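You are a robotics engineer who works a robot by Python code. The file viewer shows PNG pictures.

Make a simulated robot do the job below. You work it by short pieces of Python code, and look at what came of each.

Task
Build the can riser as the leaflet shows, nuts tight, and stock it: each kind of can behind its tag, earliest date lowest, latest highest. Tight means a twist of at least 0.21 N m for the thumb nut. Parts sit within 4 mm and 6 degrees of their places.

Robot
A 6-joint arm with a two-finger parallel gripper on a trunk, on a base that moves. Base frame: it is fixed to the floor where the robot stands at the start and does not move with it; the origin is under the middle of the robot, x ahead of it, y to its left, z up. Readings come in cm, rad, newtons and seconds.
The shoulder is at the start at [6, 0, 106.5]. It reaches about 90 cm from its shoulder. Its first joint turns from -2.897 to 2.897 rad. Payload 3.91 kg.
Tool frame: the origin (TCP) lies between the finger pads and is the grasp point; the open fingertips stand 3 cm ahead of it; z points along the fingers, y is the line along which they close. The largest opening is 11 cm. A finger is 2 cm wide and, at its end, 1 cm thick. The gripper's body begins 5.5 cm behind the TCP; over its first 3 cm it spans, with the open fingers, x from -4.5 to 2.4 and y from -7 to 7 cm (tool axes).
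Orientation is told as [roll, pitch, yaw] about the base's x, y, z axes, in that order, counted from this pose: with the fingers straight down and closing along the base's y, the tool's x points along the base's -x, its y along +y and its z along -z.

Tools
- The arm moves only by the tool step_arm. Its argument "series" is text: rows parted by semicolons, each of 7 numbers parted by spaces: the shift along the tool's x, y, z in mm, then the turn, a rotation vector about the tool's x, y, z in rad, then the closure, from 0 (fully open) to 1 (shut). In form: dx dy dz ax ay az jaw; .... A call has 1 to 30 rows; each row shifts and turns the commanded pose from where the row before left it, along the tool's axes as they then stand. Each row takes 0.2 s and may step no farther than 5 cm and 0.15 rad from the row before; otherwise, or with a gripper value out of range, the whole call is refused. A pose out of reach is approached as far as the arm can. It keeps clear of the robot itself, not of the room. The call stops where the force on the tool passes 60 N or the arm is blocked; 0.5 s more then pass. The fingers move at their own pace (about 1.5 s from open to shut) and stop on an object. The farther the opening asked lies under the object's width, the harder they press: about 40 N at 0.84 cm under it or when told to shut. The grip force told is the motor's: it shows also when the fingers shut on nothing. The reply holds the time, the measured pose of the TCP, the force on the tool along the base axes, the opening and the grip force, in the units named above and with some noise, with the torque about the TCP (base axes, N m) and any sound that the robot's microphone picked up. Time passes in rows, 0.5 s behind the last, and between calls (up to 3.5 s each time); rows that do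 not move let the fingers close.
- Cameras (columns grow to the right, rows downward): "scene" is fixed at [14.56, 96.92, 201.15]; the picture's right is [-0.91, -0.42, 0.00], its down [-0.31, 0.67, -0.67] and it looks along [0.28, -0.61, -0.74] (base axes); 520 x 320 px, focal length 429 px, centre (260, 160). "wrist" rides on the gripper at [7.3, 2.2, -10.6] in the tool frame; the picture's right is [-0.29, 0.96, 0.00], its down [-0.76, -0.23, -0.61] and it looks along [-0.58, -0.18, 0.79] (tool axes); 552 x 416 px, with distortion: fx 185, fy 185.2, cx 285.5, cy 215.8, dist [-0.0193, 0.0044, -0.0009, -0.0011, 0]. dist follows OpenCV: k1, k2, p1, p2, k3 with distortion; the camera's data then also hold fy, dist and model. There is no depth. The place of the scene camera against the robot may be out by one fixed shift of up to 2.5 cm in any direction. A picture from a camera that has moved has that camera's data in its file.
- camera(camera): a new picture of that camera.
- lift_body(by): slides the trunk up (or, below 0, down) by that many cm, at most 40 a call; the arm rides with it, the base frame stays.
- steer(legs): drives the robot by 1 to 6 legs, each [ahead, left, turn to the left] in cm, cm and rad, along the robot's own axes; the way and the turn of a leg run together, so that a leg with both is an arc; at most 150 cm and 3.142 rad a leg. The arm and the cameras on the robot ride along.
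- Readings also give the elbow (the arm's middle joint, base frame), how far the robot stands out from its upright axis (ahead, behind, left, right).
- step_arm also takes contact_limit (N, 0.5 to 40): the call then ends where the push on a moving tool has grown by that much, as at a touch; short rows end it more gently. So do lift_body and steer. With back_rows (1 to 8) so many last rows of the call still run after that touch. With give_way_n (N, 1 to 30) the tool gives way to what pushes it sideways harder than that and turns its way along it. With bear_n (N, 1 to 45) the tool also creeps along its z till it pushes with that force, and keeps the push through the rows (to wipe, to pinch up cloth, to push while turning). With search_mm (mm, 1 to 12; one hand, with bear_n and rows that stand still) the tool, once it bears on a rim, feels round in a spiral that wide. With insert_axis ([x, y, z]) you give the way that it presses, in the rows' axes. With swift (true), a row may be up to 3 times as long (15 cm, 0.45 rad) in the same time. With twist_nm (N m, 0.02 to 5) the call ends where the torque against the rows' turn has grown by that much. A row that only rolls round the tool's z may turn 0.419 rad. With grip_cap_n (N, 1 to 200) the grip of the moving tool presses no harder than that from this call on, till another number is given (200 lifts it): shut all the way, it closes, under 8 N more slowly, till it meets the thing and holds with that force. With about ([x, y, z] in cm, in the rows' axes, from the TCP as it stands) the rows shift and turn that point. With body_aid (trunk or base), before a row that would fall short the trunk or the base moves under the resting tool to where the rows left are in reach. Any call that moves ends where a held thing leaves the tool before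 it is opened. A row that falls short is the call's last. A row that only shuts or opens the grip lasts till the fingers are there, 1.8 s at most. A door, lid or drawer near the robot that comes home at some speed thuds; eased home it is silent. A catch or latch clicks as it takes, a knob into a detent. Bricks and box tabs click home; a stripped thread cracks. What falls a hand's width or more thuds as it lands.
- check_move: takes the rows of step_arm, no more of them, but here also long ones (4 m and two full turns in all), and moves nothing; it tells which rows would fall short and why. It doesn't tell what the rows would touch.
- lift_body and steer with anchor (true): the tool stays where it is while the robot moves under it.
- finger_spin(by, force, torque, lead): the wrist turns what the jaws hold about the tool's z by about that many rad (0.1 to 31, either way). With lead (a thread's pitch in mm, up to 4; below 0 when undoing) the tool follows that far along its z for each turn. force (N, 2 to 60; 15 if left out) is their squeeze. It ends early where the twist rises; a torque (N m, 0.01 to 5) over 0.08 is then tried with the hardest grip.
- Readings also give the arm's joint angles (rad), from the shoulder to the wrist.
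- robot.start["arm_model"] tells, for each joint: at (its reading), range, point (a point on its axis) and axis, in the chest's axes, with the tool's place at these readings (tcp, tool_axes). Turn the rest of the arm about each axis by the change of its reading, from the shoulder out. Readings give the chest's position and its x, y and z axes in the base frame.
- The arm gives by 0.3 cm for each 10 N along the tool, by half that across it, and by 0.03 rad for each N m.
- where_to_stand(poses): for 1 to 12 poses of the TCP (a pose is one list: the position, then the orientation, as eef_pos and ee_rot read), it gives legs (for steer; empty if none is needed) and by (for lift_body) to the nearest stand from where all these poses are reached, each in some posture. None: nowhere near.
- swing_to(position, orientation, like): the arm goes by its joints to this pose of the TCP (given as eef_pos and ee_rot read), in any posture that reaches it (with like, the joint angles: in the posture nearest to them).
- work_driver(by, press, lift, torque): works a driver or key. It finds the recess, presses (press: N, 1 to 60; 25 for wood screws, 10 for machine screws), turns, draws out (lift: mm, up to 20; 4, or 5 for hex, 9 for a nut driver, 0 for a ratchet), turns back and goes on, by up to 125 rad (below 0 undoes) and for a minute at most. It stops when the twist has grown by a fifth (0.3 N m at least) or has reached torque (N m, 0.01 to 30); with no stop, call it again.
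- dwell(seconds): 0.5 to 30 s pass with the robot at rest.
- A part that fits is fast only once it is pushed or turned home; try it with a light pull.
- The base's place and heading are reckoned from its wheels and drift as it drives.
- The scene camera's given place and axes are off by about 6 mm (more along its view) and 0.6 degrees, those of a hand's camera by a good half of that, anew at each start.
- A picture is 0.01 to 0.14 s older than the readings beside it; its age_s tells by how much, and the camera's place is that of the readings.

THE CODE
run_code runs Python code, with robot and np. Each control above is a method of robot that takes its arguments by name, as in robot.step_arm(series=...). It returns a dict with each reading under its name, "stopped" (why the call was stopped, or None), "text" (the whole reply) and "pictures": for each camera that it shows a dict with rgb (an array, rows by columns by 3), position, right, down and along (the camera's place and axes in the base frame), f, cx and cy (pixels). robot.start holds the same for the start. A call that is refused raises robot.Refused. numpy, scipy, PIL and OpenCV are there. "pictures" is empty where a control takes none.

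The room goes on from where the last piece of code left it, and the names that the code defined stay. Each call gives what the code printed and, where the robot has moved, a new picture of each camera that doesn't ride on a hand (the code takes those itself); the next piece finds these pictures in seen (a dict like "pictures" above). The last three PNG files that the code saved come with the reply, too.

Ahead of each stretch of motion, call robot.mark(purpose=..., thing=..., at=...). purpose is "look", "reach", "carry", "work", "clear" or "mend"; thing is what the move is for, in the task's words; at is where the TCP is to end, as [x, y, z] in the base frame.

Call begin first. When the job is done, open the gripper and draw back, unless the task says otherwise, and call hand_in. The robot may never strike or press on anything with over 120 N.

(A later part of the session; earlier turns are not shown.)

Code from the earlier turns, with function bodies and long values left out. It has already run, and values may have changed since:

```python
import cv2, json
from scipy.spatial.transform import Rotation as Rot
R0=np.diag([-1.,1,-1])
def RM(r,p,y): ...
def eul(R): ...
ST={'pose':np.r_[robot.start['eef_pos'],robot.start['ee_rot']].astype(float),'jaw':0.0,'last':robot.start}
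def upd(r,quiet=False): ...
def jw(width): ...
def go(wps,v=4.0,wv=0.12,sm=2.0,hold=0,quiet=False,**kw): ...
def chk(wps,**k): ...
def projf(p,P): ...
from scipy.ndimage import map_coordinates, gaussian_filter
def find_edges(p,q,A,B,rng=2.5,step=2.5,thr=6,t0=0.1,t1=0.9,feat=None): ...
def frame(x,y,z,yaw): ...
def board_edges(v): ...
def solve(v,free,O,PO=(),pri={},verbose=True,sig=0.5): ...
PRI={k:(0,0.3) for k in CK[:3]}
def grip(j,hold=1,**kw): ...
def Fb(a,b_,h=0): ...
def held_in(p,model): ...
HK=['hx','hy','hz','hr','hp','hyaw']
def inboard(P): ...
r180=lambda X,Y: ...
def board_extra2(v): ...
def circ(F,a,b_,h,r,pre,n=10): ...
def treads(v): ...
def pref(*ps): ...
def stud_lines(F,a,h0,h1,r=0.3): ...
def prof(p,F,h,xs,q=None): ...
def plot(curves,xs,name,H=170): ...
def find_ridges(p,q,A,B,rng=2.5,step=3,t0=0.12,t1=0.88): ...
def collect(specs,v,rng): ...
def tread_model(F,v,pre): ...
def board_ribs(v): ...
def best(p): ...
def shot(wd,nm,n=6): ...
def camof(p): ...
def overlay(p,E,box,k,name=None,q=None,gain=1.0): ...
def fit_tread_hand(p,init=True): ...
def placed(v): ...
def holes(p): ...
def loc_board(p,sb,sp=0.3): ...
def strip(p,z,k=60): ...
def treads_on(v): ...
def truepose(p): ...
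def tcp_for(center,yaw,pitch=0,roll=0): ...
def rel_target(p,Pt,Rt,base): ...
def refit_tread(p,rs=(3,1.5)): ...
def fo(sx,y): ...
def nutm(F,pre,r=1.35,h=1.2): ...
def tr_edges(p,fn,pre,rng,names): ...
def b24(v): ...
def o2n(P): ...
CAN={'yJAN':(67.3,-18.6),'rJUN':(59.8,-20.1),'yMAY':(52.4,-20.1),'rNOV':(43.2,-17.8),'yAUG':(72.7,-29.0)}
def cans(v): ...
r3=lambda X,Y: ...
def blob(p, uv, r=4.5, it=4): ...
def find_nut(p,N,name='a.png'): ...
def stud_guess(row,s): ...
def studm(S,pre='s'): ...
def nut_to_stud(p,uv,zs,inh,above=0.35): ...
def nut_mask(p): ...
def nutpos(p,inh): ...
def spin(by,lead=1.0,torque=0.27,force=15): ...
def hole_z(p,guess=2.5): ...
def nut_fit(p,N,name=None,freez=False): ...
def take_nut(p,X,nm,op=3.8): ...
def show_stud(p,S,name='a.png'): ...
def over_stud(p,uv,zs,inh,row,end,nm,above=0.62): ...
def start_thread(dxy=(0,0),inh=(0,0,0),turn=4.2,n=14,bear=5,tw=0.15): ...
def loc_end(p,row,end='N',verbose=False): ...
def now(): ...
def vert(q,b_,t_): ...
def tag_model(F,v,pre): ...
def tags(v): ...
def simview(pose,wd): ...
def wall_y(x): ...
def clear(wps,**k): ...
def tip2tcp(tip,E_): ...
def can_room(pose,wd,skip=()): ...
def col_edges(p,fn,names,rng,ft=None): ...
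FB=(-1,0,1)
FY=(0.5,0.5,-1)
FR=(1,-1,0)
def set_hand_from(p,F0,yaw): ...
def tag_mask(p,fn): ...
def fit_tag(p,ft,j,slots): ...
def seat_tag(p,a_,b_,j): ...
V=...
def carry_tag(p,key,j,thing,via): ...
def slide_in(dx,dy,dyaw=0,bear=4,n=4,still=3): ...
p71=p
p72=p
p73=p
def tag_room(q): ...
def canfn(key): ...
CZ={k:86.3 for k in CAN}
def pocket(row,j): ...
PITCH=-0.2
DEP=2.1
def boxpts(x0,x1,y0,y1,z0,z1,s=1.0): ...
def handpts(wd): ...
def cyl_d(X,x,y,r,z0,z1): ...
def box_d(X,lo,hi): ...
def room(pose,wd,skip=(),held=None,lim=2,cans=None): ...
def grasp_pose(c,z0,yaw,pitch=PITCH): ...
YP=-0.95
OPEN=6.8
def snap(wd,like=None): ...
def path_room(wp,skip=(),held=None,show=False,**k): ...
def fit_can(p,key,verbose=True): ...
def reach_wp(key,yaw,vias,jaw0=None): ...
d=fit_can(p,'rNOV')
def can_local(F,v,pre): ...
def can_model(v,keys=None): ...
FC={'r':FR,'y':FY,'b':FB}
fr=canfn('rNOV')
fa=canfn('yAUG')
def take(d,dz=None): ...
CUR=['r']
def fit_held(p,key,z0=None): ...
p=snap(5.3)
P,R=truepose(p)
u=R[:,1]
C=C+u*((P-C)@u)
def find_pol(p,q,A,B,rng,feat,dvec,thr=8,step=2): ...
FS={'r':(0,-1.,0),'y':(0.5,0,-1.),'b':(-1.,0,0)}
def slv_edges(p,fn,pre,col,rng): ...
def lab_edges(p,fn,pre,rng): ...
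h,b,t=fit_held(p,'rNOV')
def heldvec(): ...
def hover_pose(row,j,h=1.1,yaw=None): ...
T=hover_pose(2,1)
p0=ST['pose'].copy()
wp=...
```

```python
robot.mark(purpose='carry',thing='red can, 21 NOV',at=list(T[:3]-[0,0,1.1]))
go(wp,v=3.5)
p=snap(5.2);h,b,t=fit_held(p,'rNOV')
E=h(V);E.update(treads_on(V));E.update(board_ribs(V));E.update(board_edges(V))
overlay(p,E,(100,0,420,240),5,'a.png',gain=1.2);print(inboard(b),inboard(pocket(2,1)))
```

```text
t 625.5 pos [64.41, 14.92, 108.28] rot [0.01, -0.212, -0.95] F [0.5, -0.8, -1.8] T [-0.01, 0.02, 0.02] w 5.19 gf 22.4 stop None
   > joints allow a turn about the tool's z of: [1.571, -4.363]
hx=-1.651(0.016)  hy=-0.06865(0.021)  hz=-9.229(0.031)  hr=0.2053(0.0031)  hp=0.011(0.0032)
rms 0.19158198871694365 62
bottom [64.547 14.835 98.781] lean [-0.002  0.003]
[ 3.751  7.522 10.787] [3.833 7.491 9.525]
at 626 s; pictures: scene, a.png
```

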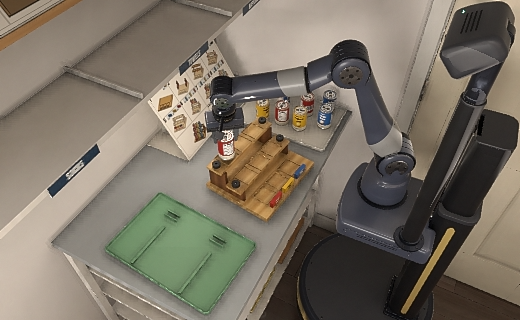

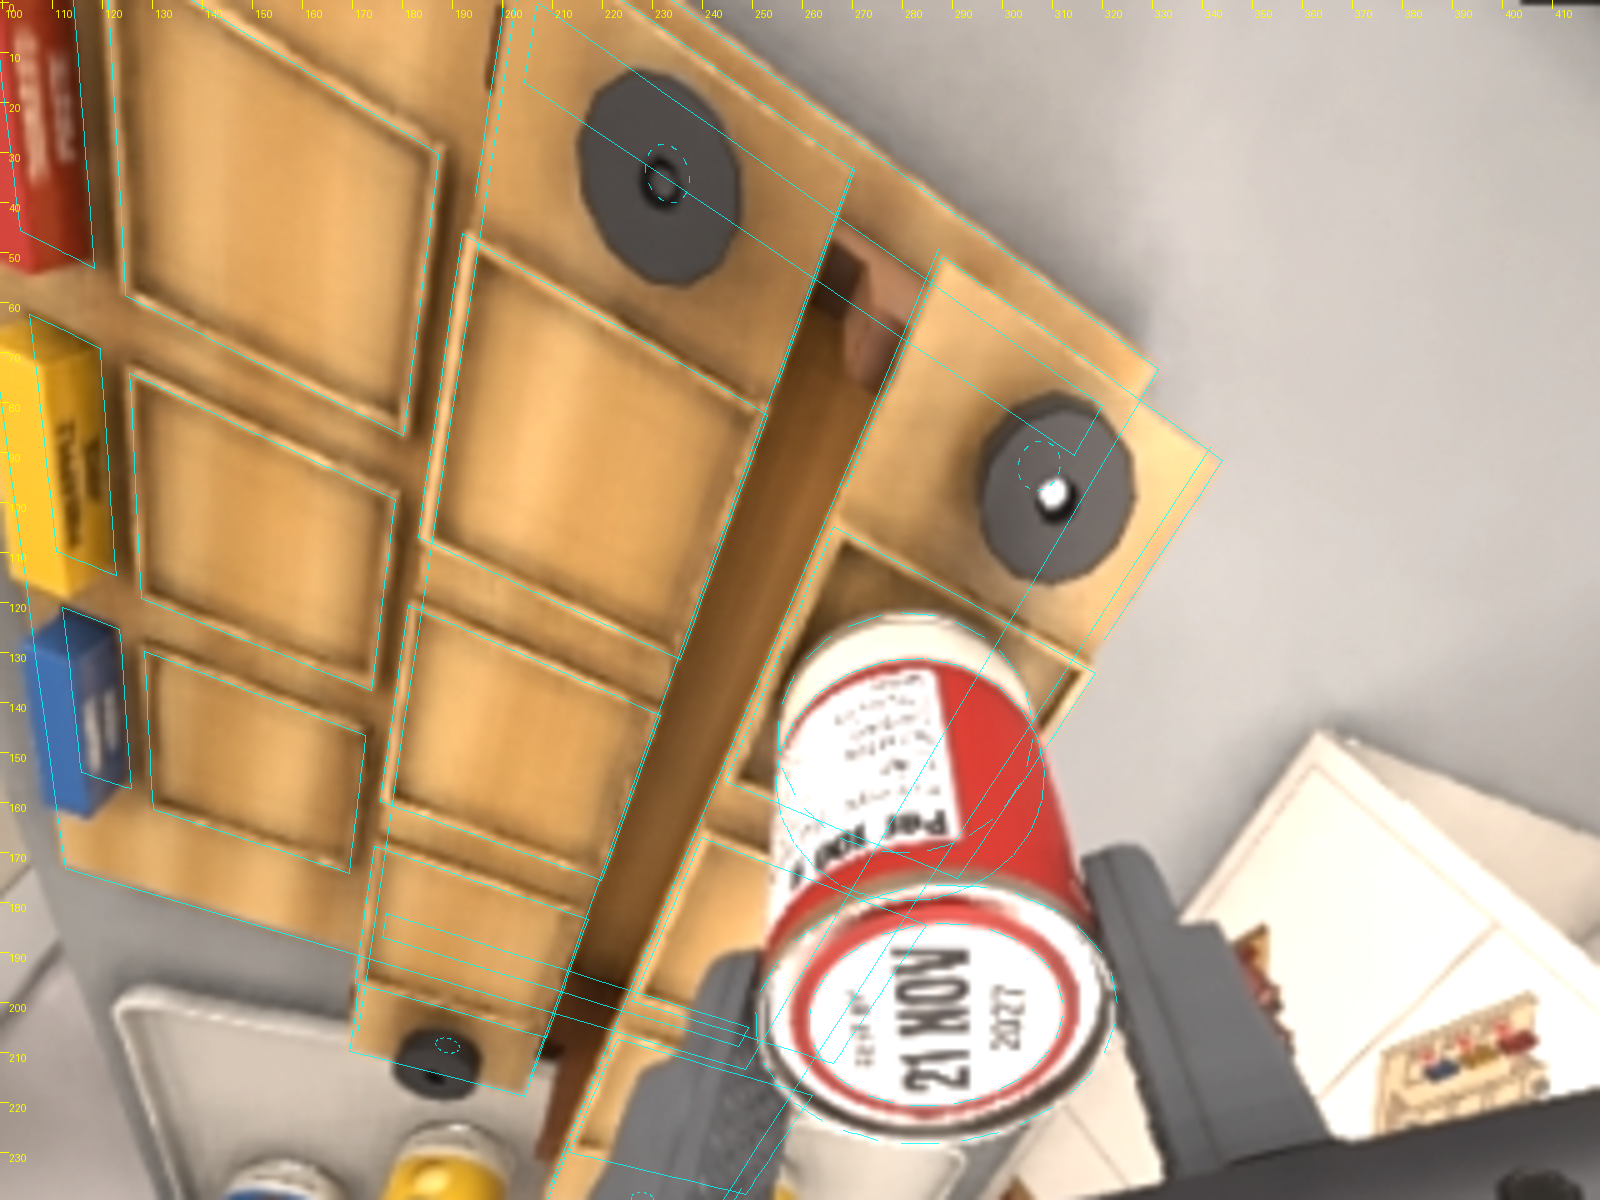

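```python
def cans_mask(p,skip):
    m=np.zeros_like(p['mask']);q=camof(p)
    for k in CAN:
        if k in skip:continue
        t=np.linspace(0,2*np.pi,24);pts=np.array([(CAN[k][0]+2.7*np.cos(a),CAN[k][1]+2.7*np.sin(a),CZ[k]+h) for a in t for h in(0,4,8.7)])
        uv=projf(q,pts);uv=uv[~((uv[:,0]==-10)&(uv[:,1]==-10))]
        if len(uv)>3:cv2.fillConvexPoly(m,cv2.convexHull(np.clip(uv,-2000,2000).astype(np.int32)),1)
    return cv2.dilate(m,np.ones((3,3),np.uint8))
def tags_mask(p):
    m=np.zeros_like(p['mask'])
    for j in(-1,0,1):m|=tag_mask(p,lambda v:tag_model(frame(*Fb(V['tx'],j*V['ty'],-0.78),V['byaw']+np.pi/2),v,'t'))
    return m
def fit_place(p,key,row,j,box=(150,20,400,240)):
    h=held_in(p,can_local);m0=p['mask'].copy();p['mask']=m0|tag_mask(p,h)|cans_mask(p,[key])|tags_mask(p)
    for k in p['ks']:PRI[k]=(0,{'x':.4,'y':.4,'z':0.15,'a':.002,'b':.002,'c':.003}[k[-1]])
    if row==2:sp=[(p,treads_on,pref('brc bendF bsideF arc1 arc0'))]
    elif row==1:sp=[(p,treads_on,pref('arc aendF asideFP')),(p,board_ribs,pref('rc1_0 rc1_2 rc1_3 rc0_0 rc0_2 rc0_3'))]
    else:sp=[(p,board_ribs,pref('rc')),(p,board_edges,pref('out2 out3'))]
    for rng in(3,1.5):
        O=collect(sp,V,rng);V.update(solve(V,p['ks'],O,(),PRI,verbose=rng<2))
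    p['mask']=m0;h,b,t=fit_held(p,key);d=pocket(row,j)-b;print('to pocket',d)
    E=h(V);E.update({k:e for k,e in treads_on(V).items() if 'bot' not in k and k[1]!='h'});E.update(board_ribs(V));overlay(p,E,box,6,'a.png',gain=1.1);return d
def set_down(key,row,j,d,gain=0.8):
    p0=ST['pose'].copy();z0=now()[2];P=p0[:3]+gain*np.array([d[0],d[1],0]);hh=-d[2]
    r=go([(P[0],P[1],P[2]-max(hh-0.85,0.1),*p0[3:],1,0.3),(P[0],P[1],P[2]-hh-0.6,*p0[3:],1,0.35)],sm=1,contact_limit=5)
    left=hh-(z0-now()[2]);print('bottom over pocket floor',left);return left
d=fit_place(p,'rNOV',2,1)
```

```text
W78_x=0.008752(0.033)  W78_y=0.0377(0.027)  W78_z=0.05774(0.051)  W78_a=0.0001512(0.0019)  W78_b=0.0002271(0.0019)  W78_c=0.0001315(0.0022)
rms 0.3601997775308649 145
hx=-1.651(0.016)  hy=-0.06929(0.021)  hz=-9.231(0.031)  hr=0.2053(0.0031)  hp=0.01108(0.0032)
rms 0.1902538059677625 62
bottom [64.554 14.873 98.837] lean [-0.002  0.003]
to pocket [ 0.069 -0.084 -1.317]
at 626 s; pictures: a.png
```

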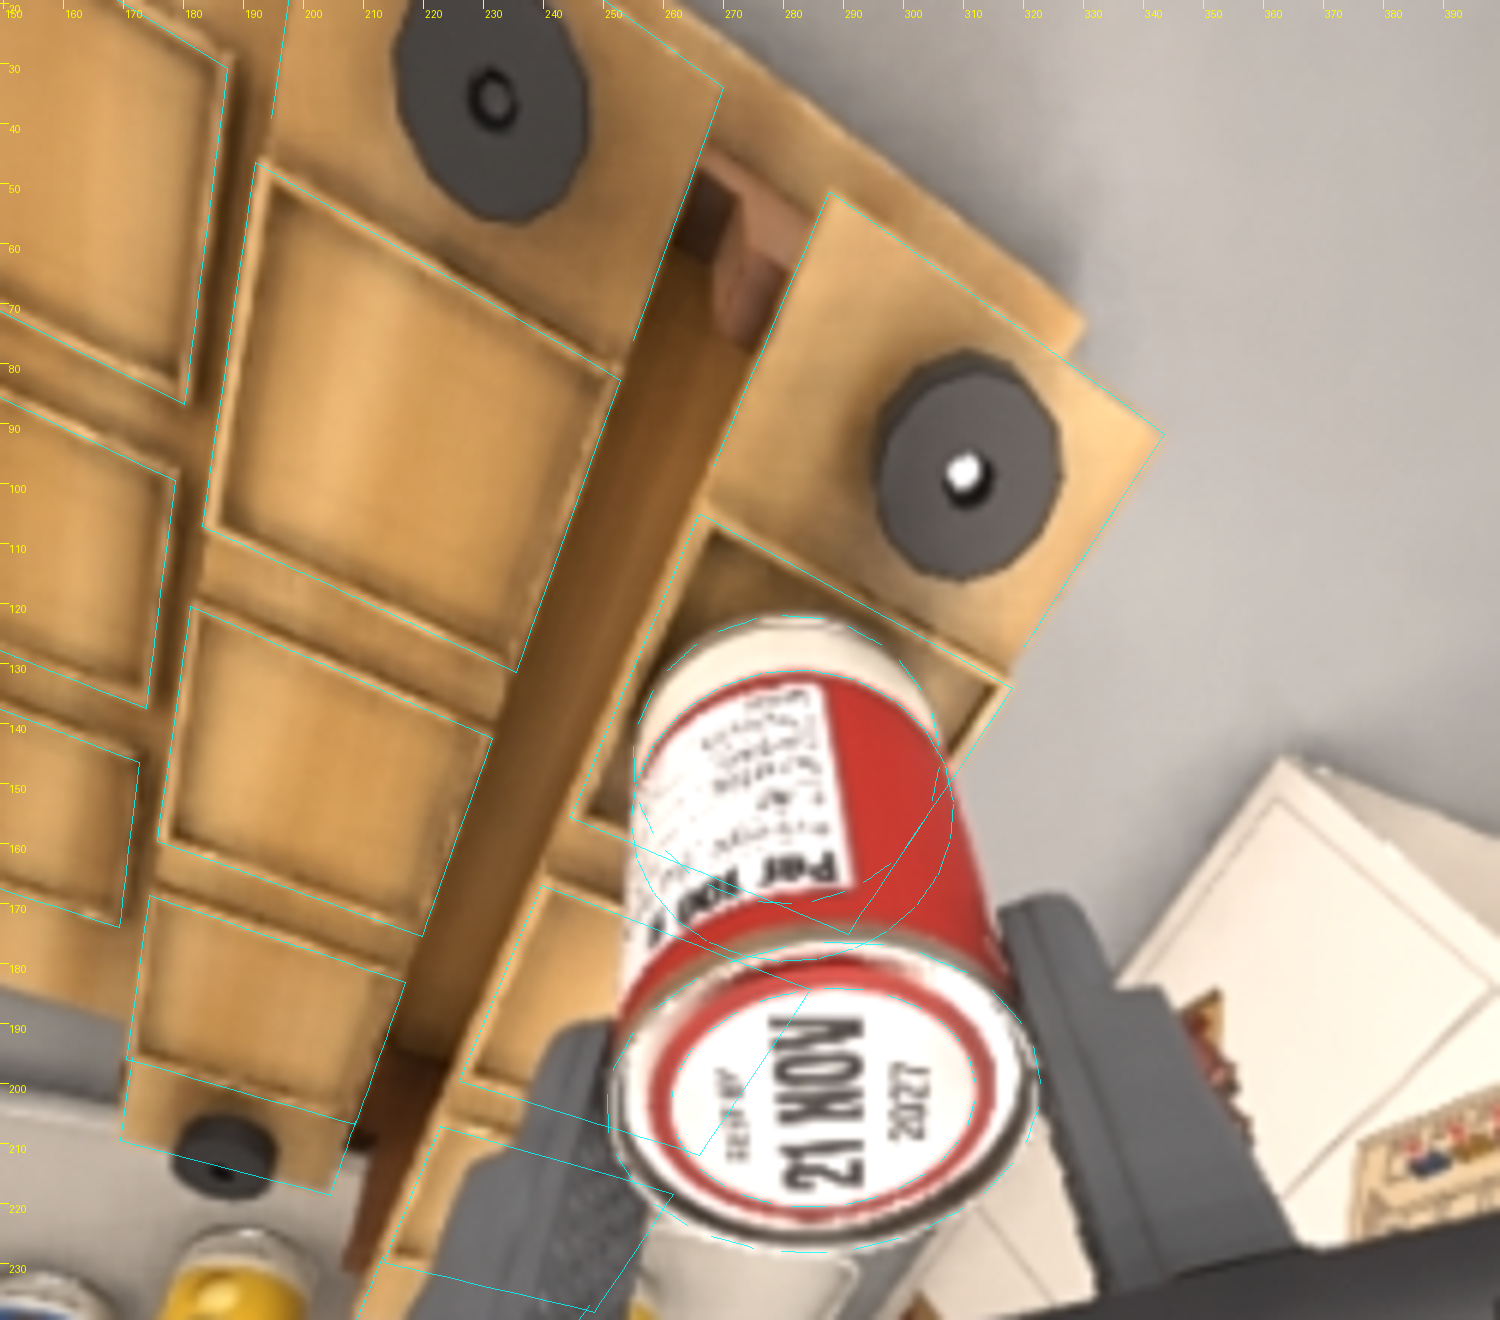

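```python
left=set_down('rNOV',2,1,d)
p=snap(5.2,p['name']);d=fit_place(p,'rNOV',2,1)
```

```text
t 627.4 pos [64.34, 14.95, 107.08] rot [0.012, -0.212, -0.95] F [1.4, 0.2, 0.2] T [-0.02, 0.01, 0.0] w 5.19 gf 22.6 stop stopped in row 7: the force on the tool changed by as much as was asked; the commanded pose now lies on the row's line, as far along as the tool got
   > joints allow a turn about the tool's z of: [1.571, -4.363]
   > stopped in row 7: the force on the tool changed by as much as was asked; the commanded pose now lies on the row's line, as far along as the tool got
bottom over pocket floor 0.1599722191690347
W79_x=0.1481(0.031)  W79_y=0.04702(0.024)  W79_z=-0.0929(0.045)  W79_a=5.518e-05(0.0019)  W79_b=0.0002749(0.0019)  W79_c=-0.0005364(0.0022)
rms 0.36465244692877197 143
hx=-1.652(0.017)  hy=-0.06369(0.021)  hz=-9.232(0.031)  hr=0.2057(0.0031)  hp=0.01035(0.0032)
rms 0.16058727506875733 61
bottom [64.648 14.849 97.528] lean [-0.002  0.003]
to pocket [-0.025 -0.059 -0.008]
at 627 s; pictures: scene, a.png
```

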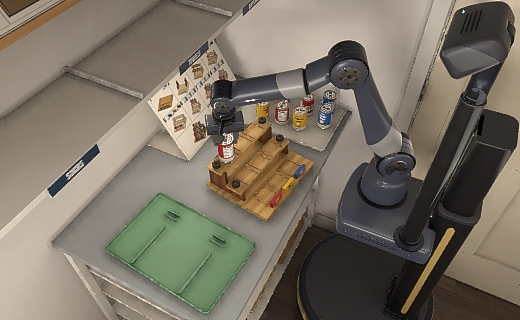

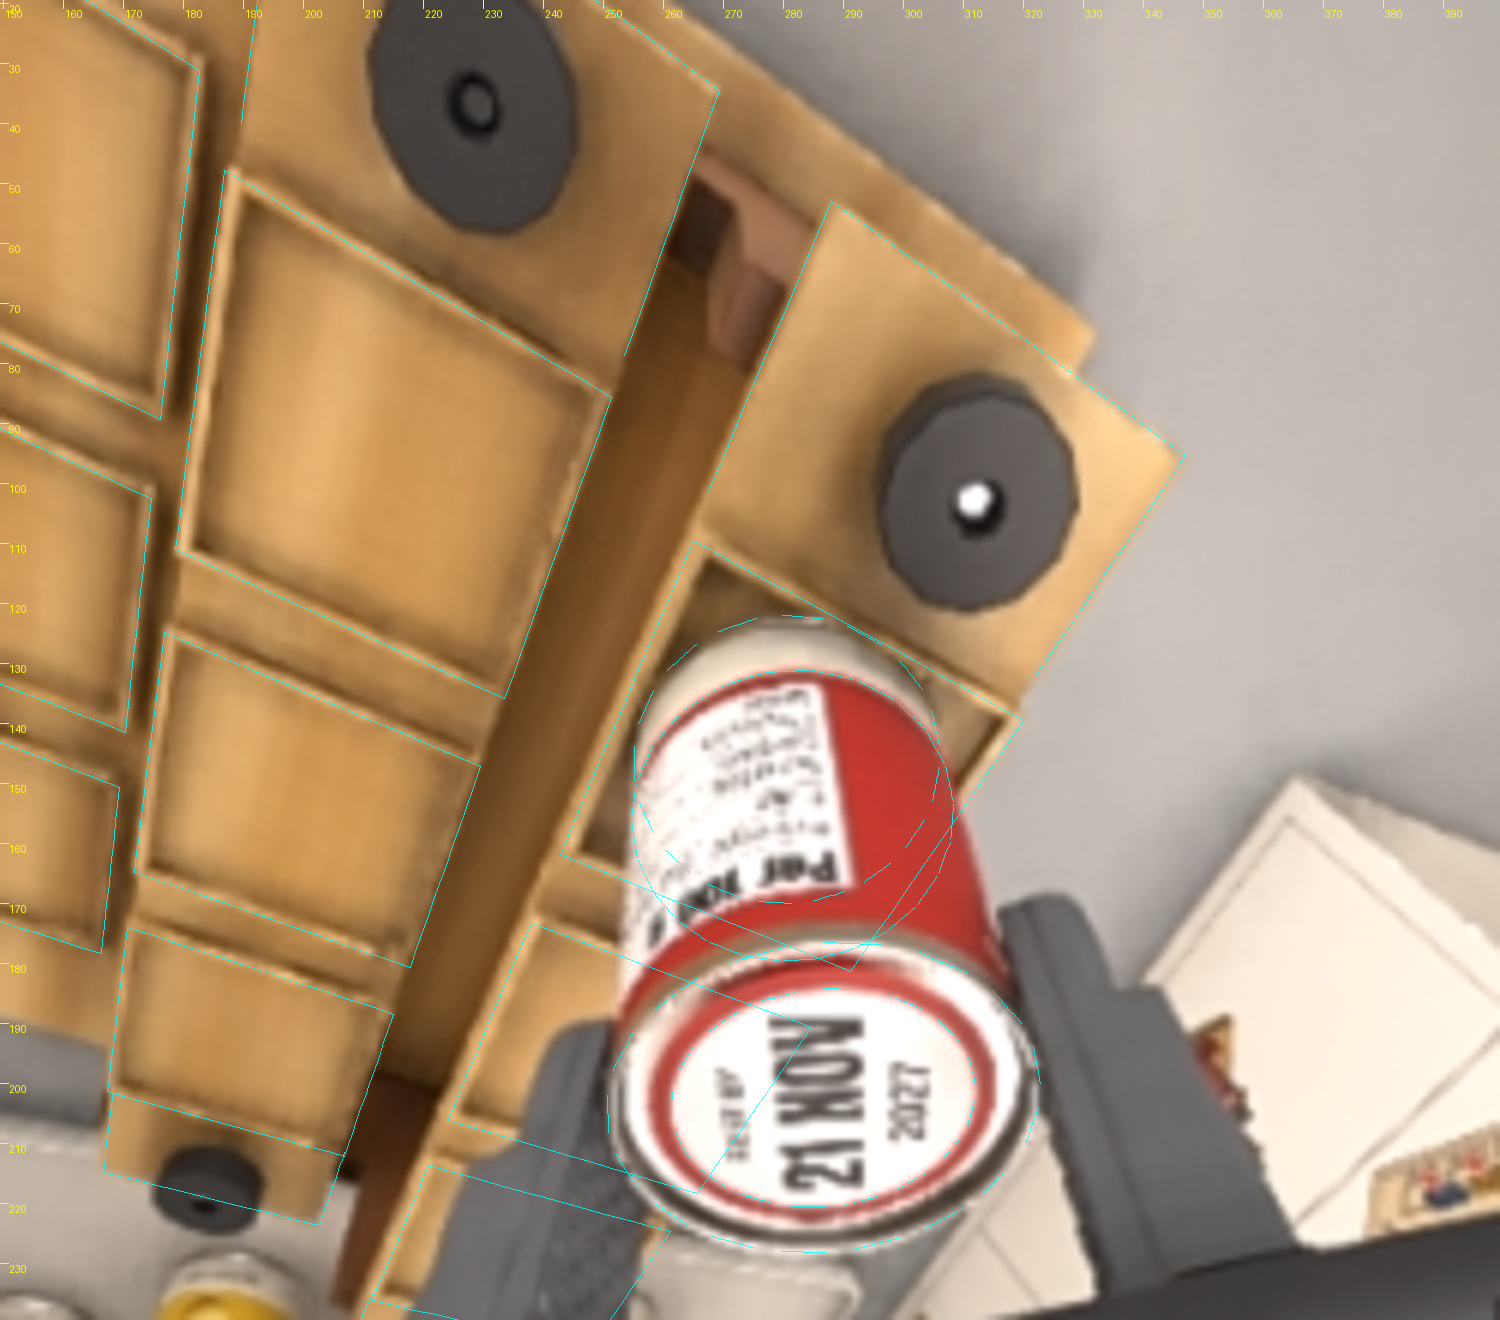

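```python
def placed(key,row,j):
    P=pocket(row,j);CAN[key]=(P[0],P[1]);CZ[key]=P[2];V.update({key+'x':P[0],key+'y':P[1],key+'z':P[2]})
def next_can(prev,key,yaw,vias,name,pname,rise=3.6,run=True):
    p0=ST['pose'].copy();J=jw(OPEN)
    G,wp=reach_wp(key,yaw,[(p0[0],p0[1],p0[2]+rise,*p0[3:],J,1.8)]+[(*v_,J) for v_ in vias])
    j0=ST['jaw'];ST['jaw']=J;o=path_room(wp,v=4,wv=0.14,show=not run);print(o);chk(wp,v=4,wv=0.14);ST['jaw']=j0
    if not run or min(v_[0] for v_ in o.values())<0.5:print('NOT RUN');return None
    robot.mark(purpose='clear',thing=pname,at=[p0[0],p0[1],p0[2]+rise]);grip(J,1)
    robot.mark(purpose='reach',thing=name,at=list(G[:3]));r=go(wp,v=4,wv=0.14)
    p=snap(OPEN);print(now(),G);d=fit_can(p,key);return d
placed('rNOV',2,1)
d=next_can('rNOV','yAUG',YP,[(64.5,8,110.8,0,PITCH,YP),(67.5,-16,104.5,0,PITCH,YP)],'yellow can, 12 AUG','red can, 21 NOV',run=False)
```

```text
[ 64.3   15.03 107.42   0.01  -0.21  -0.95   0.38] {'rNOV': 0.62}
[ 64.3   15.03 108.63   0.01  -0.21  -0.95   0.38] {'rNOV': 0.65}
[ 64.32  14.25 110.01   0.01  -0.21  -0.95   0.38] {'rNOV': 0.7}
[ 64.39  11.75 110.66   0.01  -0.21  -0.95   0.38] {'rNOV': 1.32}
[ 64.6    8.04 110.51   0.    -0.2   -0.95   0.38] {}
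[ 64.96   4.34 109.84   0.    -0.2   -0.95   0.38] {}
[ 65.41   0.68 108.88   0.    -0.2   -0.95   0.38] {}
[ 65.87  -2.97 107.92   0.    -0.2   -0.95   0.38] {}
[ 66.33  -6.63 106.96   0.    -0.2   -0.95   0.38] {}
[ 66.79 -10.29 106.     0.    -0.2   -0.95   0.38] {}
[ 67.3  -13.93 105.03   0.    -0.2   -0.95   0.38] {}
[ 68.17 -17.46 104.     0.    -0.2   -0.95   0.38] {}
[ 69.42 -20.87 102.9    0.    -0.2   -0.95   0.38] {'shelf': np.float64(1.0)}
[ 70.75 -24.26 101.78   0.    -0.2   -0.95   0.38] {}
[ 71.87 -27.12 100.6    0.    -0.2   -0.95   0.38] {}
[ 72.4  -28.47  99.25   0.    -0.2   -0.95   0.38] {'yAUG': 1.38}
[ 72.44 -28.57  97.9    0.    -0.2   -0.95   0.38] {'yAUG': 0.74}
[ 72.44 -28.57  96.76   0.    -0.2   -0.95   0.38] {'yAUG': 0.73}
[ 72.44 -28.57  96.02   0.    -0.2   -0.95   0.38] {'yAUG': 0.73}
[ 72.44 -28.57  95.76   0.    -0.2   -0.95   0.38] {'yAUG': 0.73}
{'rNOV': (0.62, 0), 'shelf': (np.float64(1.0), 12), 'yAUG': (0.73, 17)}
20 every row is in reach
NOT RUN
at 627 s; pictures: scene
```

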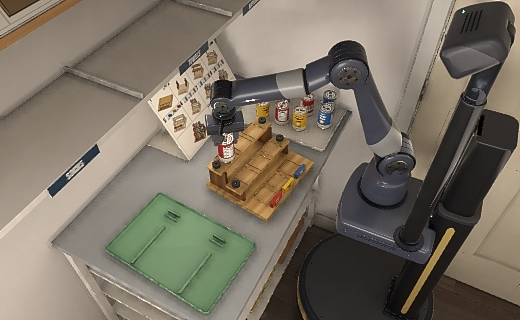

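```python
d=next_can('rNOV','yAUG',YP,[(65,9,110.8,0,PITCH,YP),(66.5,-15,103.2,0,PITCH,YP)],'yellow can, 12 AUG','red can, 21 NOV',rise=3.8)
```

```text
{'rNOV': (0.62, 0), 'shelf': (np.float64(1.87), 12), 'yAUG': (0.73, 17)}
20 every row is in reach
t 628.0 pos [64.38, 14.98, 106.89] rot [0.01, -0.212, -0.95] F [-0.3, -0.6, 1.0] T [0.0, 0.04, 0.01] w 6.81 gf 0.1 stop None
   > mean force: [-0.15, -0.1, -0.38]
   > joints allow a turn about the tool's z of: [1.571, -4.363]
t 632.8 pos [72.66, -28.61, 95.87] rot [0.0, -0.201, -0.947] F [0.3, 1.0, -0.3] T [-0.01, -0.01, -0.02] w 6.81 gf 0.1 stop None
   > joints allow a turn about the tool's z of: [2.443, -3.491]
[ 72.577 -28.518  95.748   0.001  -0.197  -0.949] [ 72.444 -28.575  95.761   0.     -0.2    -0.95 ]
yAUGx=72.54(0.011)  yAUGy=-28.93(0.011)
rms 0.2928786865136946 37
can at pad, tool axes [ 0.062 -0.271  1.923]
at 633 s; pictures: scene, a.png
```

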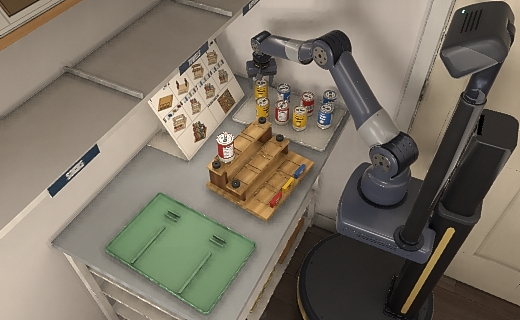

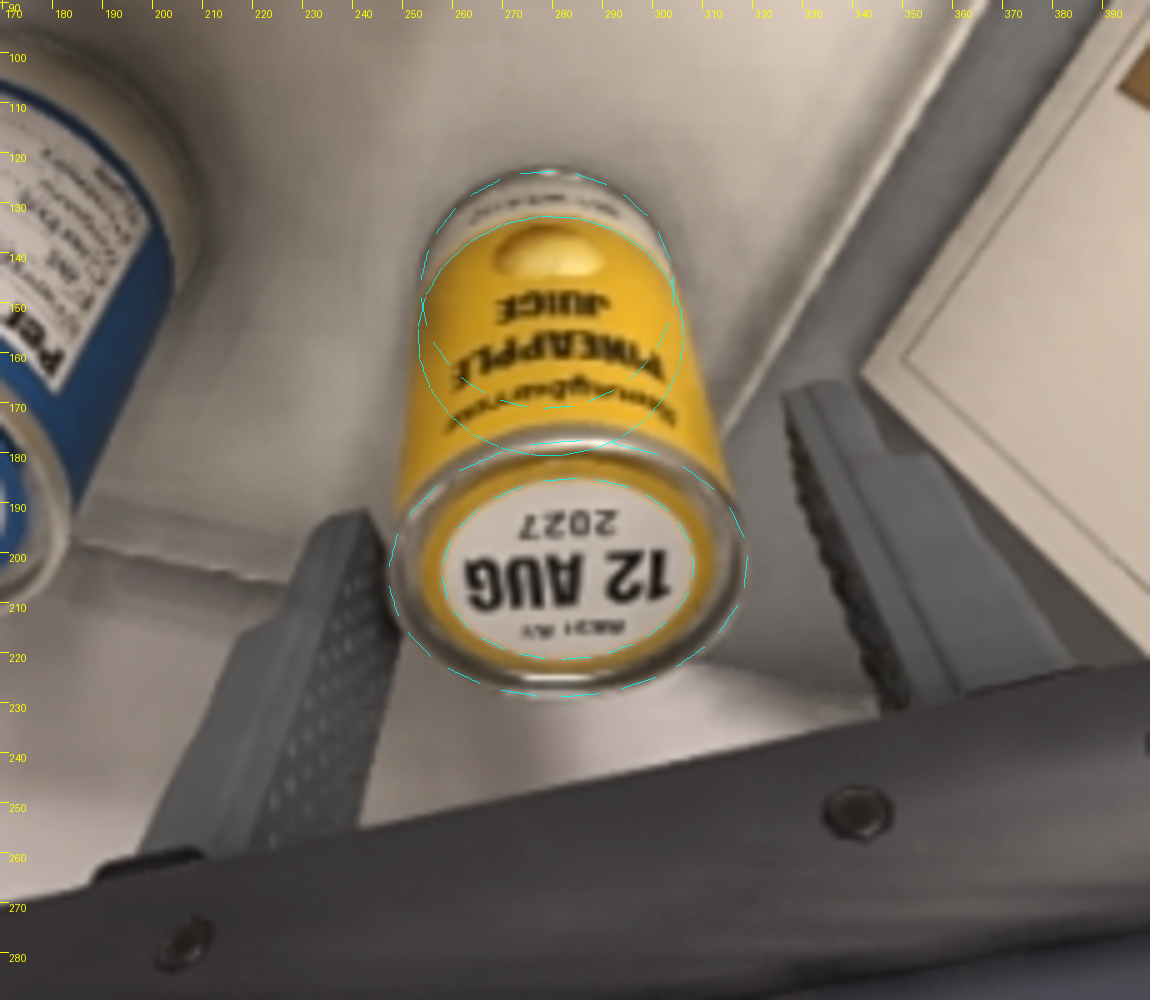

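```python
def grab_can(key,d):
    r=take(d);p=snap(5.3);P,R=truepose(p);u=R[:,1];C=np.array([*CAN[key],86.3]);C=C+u*((P-C)@u);C[2]=86.3
    set_hand_from(p,C,p['tcp'][1][2]+np.pi/2);h,b,t=fit_held(p,key);overlay(p,h(V),(230,100,340,240),5,'b.png');return p
def carry_can(key,row,j,vias,name,run=True,last=(0,-0.7,2.3),lim=0.45,lift=(0,0,2.5)):
    T=hover_pose(row,j);p0=ST['pose'].copy()
    wp=[(*(p0[:3]+lift),*p0[3:],1,2)]+[(*v_[:3],T[3],T[4],v_[3] if len(v_)>3 else T[5],1) for v_ in vias]+[(*(T[:3]+last),*T[3:],1),(*T,1,1.0)]
    o=path_room(wp,[key],heldvec(),v=3.5,show=not run);print(o);chk(wp,v=3.5)
    if not run or min(v_[0] for v_ in o.values())<lim:print('NOT RUN');return None
    robot.mark(purpose='carry',thing=name,at=list(T[:3]-[0,0,1.1]));go(wp,v=3.5)
    p=snap(5.2);return fit_place(p,key,row,j)
grab_can('yAUG',d)
carry_can('yAUG',2,0,[(68.0,-25.5,103.5),(66.5,-23.5,107),(63.5,-10,111)],'yellow can, 12 AUG',run=False,lift=(-0.5,0.3,2.5))
```

```text
t 633.9 pos [72.48, -28.61, 95.84] rot [-0.002, -0.199, -0.947] F [-0.1, 0.5, 0.3] T [0.07, -0.03, 0.02] w 5.17 gf 23.4 stop None
   > joints allow a turn about the tool's z of: [2.443, -3.491]
in hand [-1.483 -0.    -9.323] [0.197 0.    1.571]
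hx=-1.508(0.017)  hy=-0.01707(0.021)  hz=-9.279(0.033)  hr=0.1972(0.0032)  hp=0.003209(0.0031)
rms 0.1811776317879222 62
bottom [ 72.543 -28.892  86.338] lean [0.003 0.001]
[ 72.08 -28.62  96.28   0.    -0.2   -0.95   1.  ] {}
[ 71.6  -28.28  97.8    0.    -0.2   -0.95   1.  ] {}
[ 70.35 -27.34 100.13   0.    -0.2   -0.95   1.  ] {}
[ 68.64 -25.91 102.73   0.    -0.2   -0.95   1.  ] {'bMAR': 1.36, 'shelf': np.float64(1.68)}
[ 67.21 -24.27 105.35   0.    -0.2   -0.95   1.  ] {'yJAN': 1.17, 'bMAR': 1.65}
[ 66.21 -21.86 107.29   0.    -0.2   -0.95   1.  ] {}
[ 65.44 -18.74 108.41   0.    -0.2   -0.95   1.  ] {}
[ 64.72 -15.47 109.38   0.    -0.2   -0.95   1.  ] {}
[ 64.01 -12.2  110.31   0.    -0.2   -0.95   1.  ] {}
[ 63.56  -8.84 110.81   0.    -0.2   -0.95   1.  ] {}
[ 63.4   -5.39 110.81   0.    -0.2   -0.95   1.  ] {}
[ 63.33  -1.91 110.67   0.    -0.2   -0.95   1.  ] {'nut2': 1.96}
[ 63.26   1.57 110.54   0.    -0.2   -0.95   1.  ] {}
[ 63.19   4.88 110.35   0.    -0.2   -0.95   1.  ] {}
[ 63.15   6.89 109.84   0.    -0.2   -0.95   1.  ] {}
[ 63.15   7.48 108.96   0.    -0.2   -0.95   1.  ] {'tread2': 1.45}
[ 63.15   7.69 108.26   0.    -0.2   -0.95   1.  ] {'rNOV': 1.87, 'tread2': 0.75}
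[ 63.15   7.77 108.01   0.    -0.2   -0.95   1.  ] {'rNOV': 1.69, 'tread2': 0.5}
{'bMAR': (1.36, 3), 'shelf': (np.float64(1.68), 3), 'yJAN': (1.17, 4), 'nut2': (1.96, 11), 'tread2': (0.5, 17), 'rNOV': (1.69, 17)}
18 every row is in reach
NOT RUN
at 634 s; pictures: scene, b.png
```

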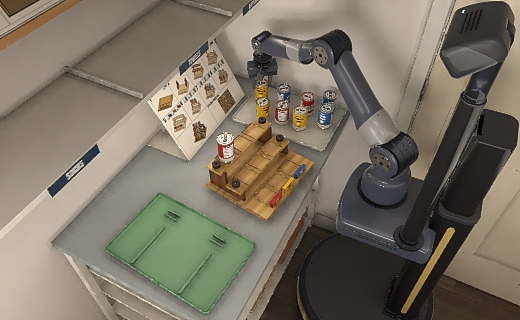

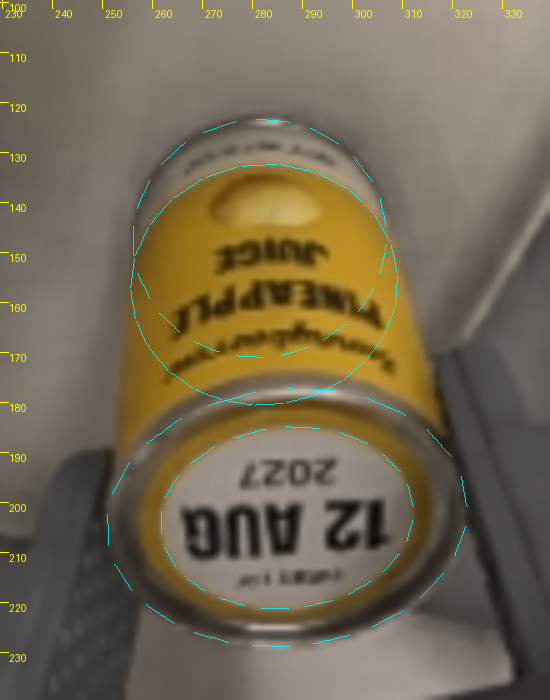

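```python
d=carry_can('yAUG',2,0,[(68.5,-26.2,103.4),(66.8,-24.4,107.6),(63.5,-10,111.3)],'yellow can, 12 AUG',lift=(-0.4,0.2,2.5))
```

```text
{'bMAR': (1.36, 4), 'shelf': (np.float64(1.29), 3), 'tread2': (0.5, 18), 'rNOV': (1.69, 18)}
19 every row is in reach
t 638.8 pos [63.28, 7.68, 108.01] rot [0.007, -0.202, -0.95] F [0.2, 0.5, -2.0] T [0.0, -0.02, -0.02] w 5.17 gf 23.8 stop None
   > joints allow a turn about the tool's z of: [1.745, -4.189]
W82_x=-0.1029(0.048)  W82_y=0.1531(0.023)  W82_z=0.04734(0.042)  W82_a=0.0003797(0.0019)  W82_b=-0.0001134(0.002)  W82_c=-0.0001694(0.0022)
rms 0.19512850160183748 103
hx=-1.511(0.017)  hy=-0.01662(0.022)  hz=-9.284(0.031)  hr=0.1978(0.0031)  hp=0.002916(0.0033)
rms 0.2680570998545158 62
bottom [63.393  7.663 98.51 ] lean [-0.005 -0.001]
to pocket [-0.039 -0.162 -0.99 ]
at 639 s; pictures: scene, a.png
```

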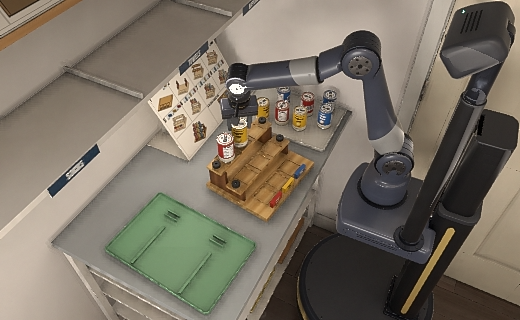

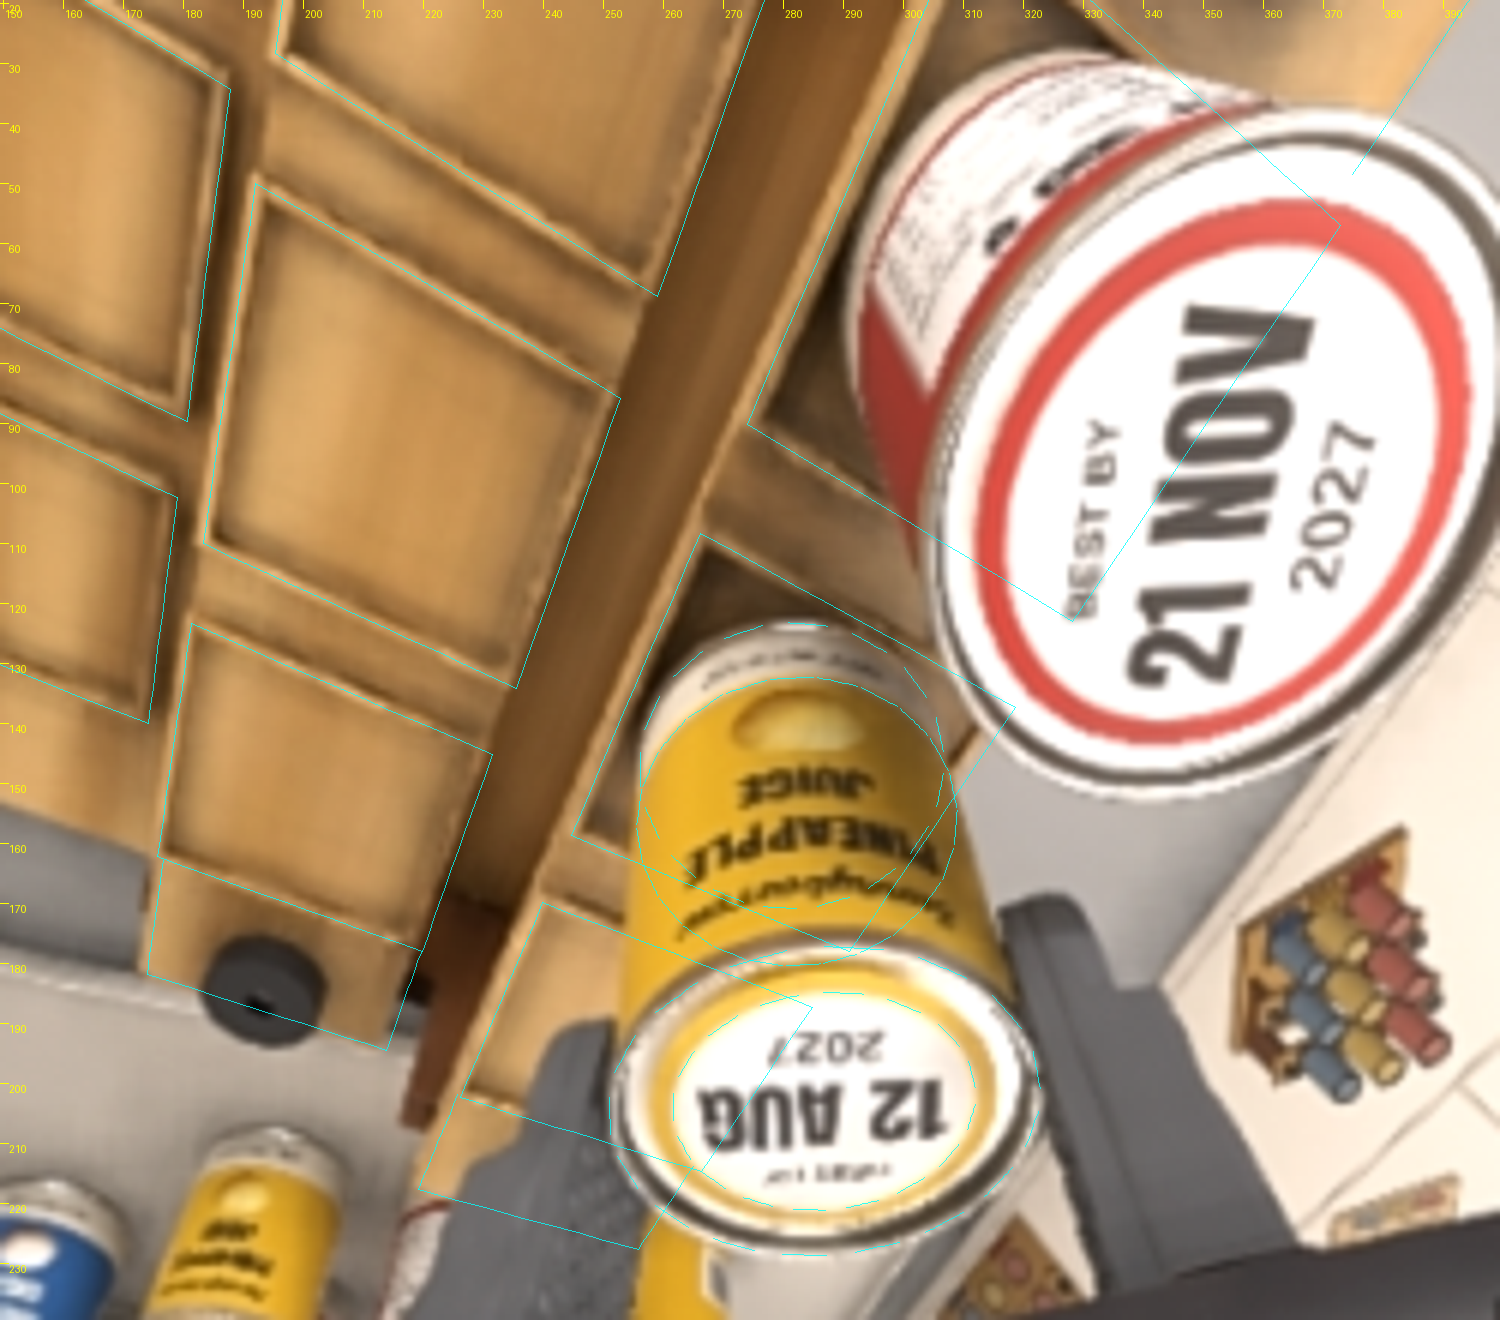

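```python
def fit_place(p,key,row,j,box=(150,20,400,240),held=True):
    h=held_in(p,can_local);m0=p['mask'].copy();p['mask']=m0|tag_mask(p,h)|cans_mask(p,[key])|tags_mask(p)
    for k in p['ks']:PRI[k]=(0,{'x':.4,'y':.4,'z':0.15,'a':.002,'b':.002,'c':.003}[k[-1]])
    if row==2:sp=[(p,treads_on,pref('brc bendF bsideF arc bbotP ars1M ars0M ars-1M aendN')),(p,board_ribs,pref('rc'))]
    elif row==1:sp=[(p,treads_on,pref('arc aendF asideFP abotP ars1M ars0M ars-1M')),(p,board_ribs,pref('rc')),(p,board_edges,pref('out3'))]
    else:sp=[(p,board_ribs,pref('rc')),(p,board_edges,pref('out2 out3'))]
    for rng in(3,1.5):
        O=collect(sp,V,rng);u=solve(V,p['ks'],O,(),PRI,verbose=rng<2);V.update(u)
    print({o[2]:round(float(np.mean(r_)*np.sqrt(max(1,len(r_)/4))*0.5),2) for o,r_ in zip(O,u['_parts'])})
    p['mask']=m0
    if not held:return
    h,b,t=fit_held(p,key);d=pocket(row,j)-b;print('to pocket',d)
    E=h(V);E.update({k:e for k,e in treads_on(V).items() if 'botM' not in k and k[1]!='h'});E.update(board_ribs(V));overlay(p,E,box,6,'a.png',gain=1.0);return d
fit_place(W78,'rNOV',2,1,held=False);fit_place(W79,'rNOV',2,1,held=False)
d=fit_place(W82,'yAUG',2,0)
```

```text
W78_x=0.02709(0.026)  W78_y=0.04287(0.023)  W78_z=0.03564(0.037)  W78_a=-0.0009589(0.0015)  W78_b=0.0003501(0.0015)  W78_c=0.00364(0.0012)
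rms 0.35326148866769336 348
{'aendN': -0.07, 'arc0P': 0.19, 'arc1P': 0.54, 'ars-1M': -0.02, 'ars0M': -0.13, 'arc0M': 0.12, 'ars1M': -0.06, 'arc1M': 0.23, 'bendF': 0.09, 'bsideFP': -0.27, 'bbotP': -0.28, 'brc0P': -0.34, 'brc1P': -0.27, 'bsideFM': 0.15, 'brc1M': -0.12, 'rc-1_1': 0.36, 'rc-1_2': 0.06, 'rc0_0': 0.1, 'rc0_1': 0.38, 'rc0_2': -0.06, 'rc0_3': 0.35, 'rc1_0': 0.16, 'rc1_1': 0.47, 'rc1_2': -0.34, 'rc1_3': 0.22}
W79_x=0.1585(0.025)  W79_y=0.04464(0.021)  W79_z=-0.1088(0.035)  W79_a=0.0004554(0.0014)  W79_b=-0.0007288(0.0015)  W79_c=0.004685(0.0011)
rms 0.35705825914263506 342
{'aendN': -0.03, 'arc0P': 0.19, 'arc1P': 0.6, 'ars-1M': -0.03, 'ars0M': -0.09, 'arc0M': -0.09, 'ars1M': -0.14, 'arc1M': 0.25, 'bendF': -0.06, 'bsideFP': -0.36, 'bbotP': -0.34, 'brc0P': -0.35, 'brc1P': -0.19, 'bsideFM': 0.17, 'brc1M': -0.25, 'rc-1_1': 0.33, 'rc-1_2': 0.02, 'rc0_0': -0.03, 'rc0_1': 0.24, 'rc0_2': -0.03, 'rc1_0': 0.14, 'rc1_1': 0.31, 'rc1_2': -0.17, 'rc1_3': 0.37}
W82_x=-0.02933(0.041)  W82_y=0.1561(0.021)  W82_z=-0.001946(0.036)  W82_a=-0.0006736(0.0017)  W82_b=-0.003923(0.0025)  W82_c=0.006693(0.0012)
rms 0.33616123305359247 312
{'aendN': 0.31, 'arc-1P': 0.18, 'arc0P': 0.29, 'ars-1M': -0.16, 'arc-1M': -0.46, 'ars0M': -0.11, 'arc0M': 0.07, 'ars1M': 0.06, 'arc1M': 0.3, 'bbotP': -0.05, 'brc-1P': -0.27, 'brc0P': -0.56, 'brc1P': 0.13, 'bsideFM': 0.1, 'brc0M': -0.15, 'brc1M': -0.08, 'rc-1_0': 0.09, 'rc-1_1': 0.26, 'rc-1_2': -0.05, 'rc0_0': 0.1, 'rc0_1': 0.15, 'rc0_2': -0.15, 'rc1_0': 0.39}
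hx=-1.511(0.017)  hy=-0.01661(0.022)  hz=-9.285(0.031)  hr=0.1979(0.0031)  hp=0.002893(0.0033)
rms 0.2675587605613476 62
bottom [63.505  7.657 98.461] lean [-0.009 -0.   ]
to pocket [-0.151 -0.157 -0.941]
at 639 s; pictures: a.png
```

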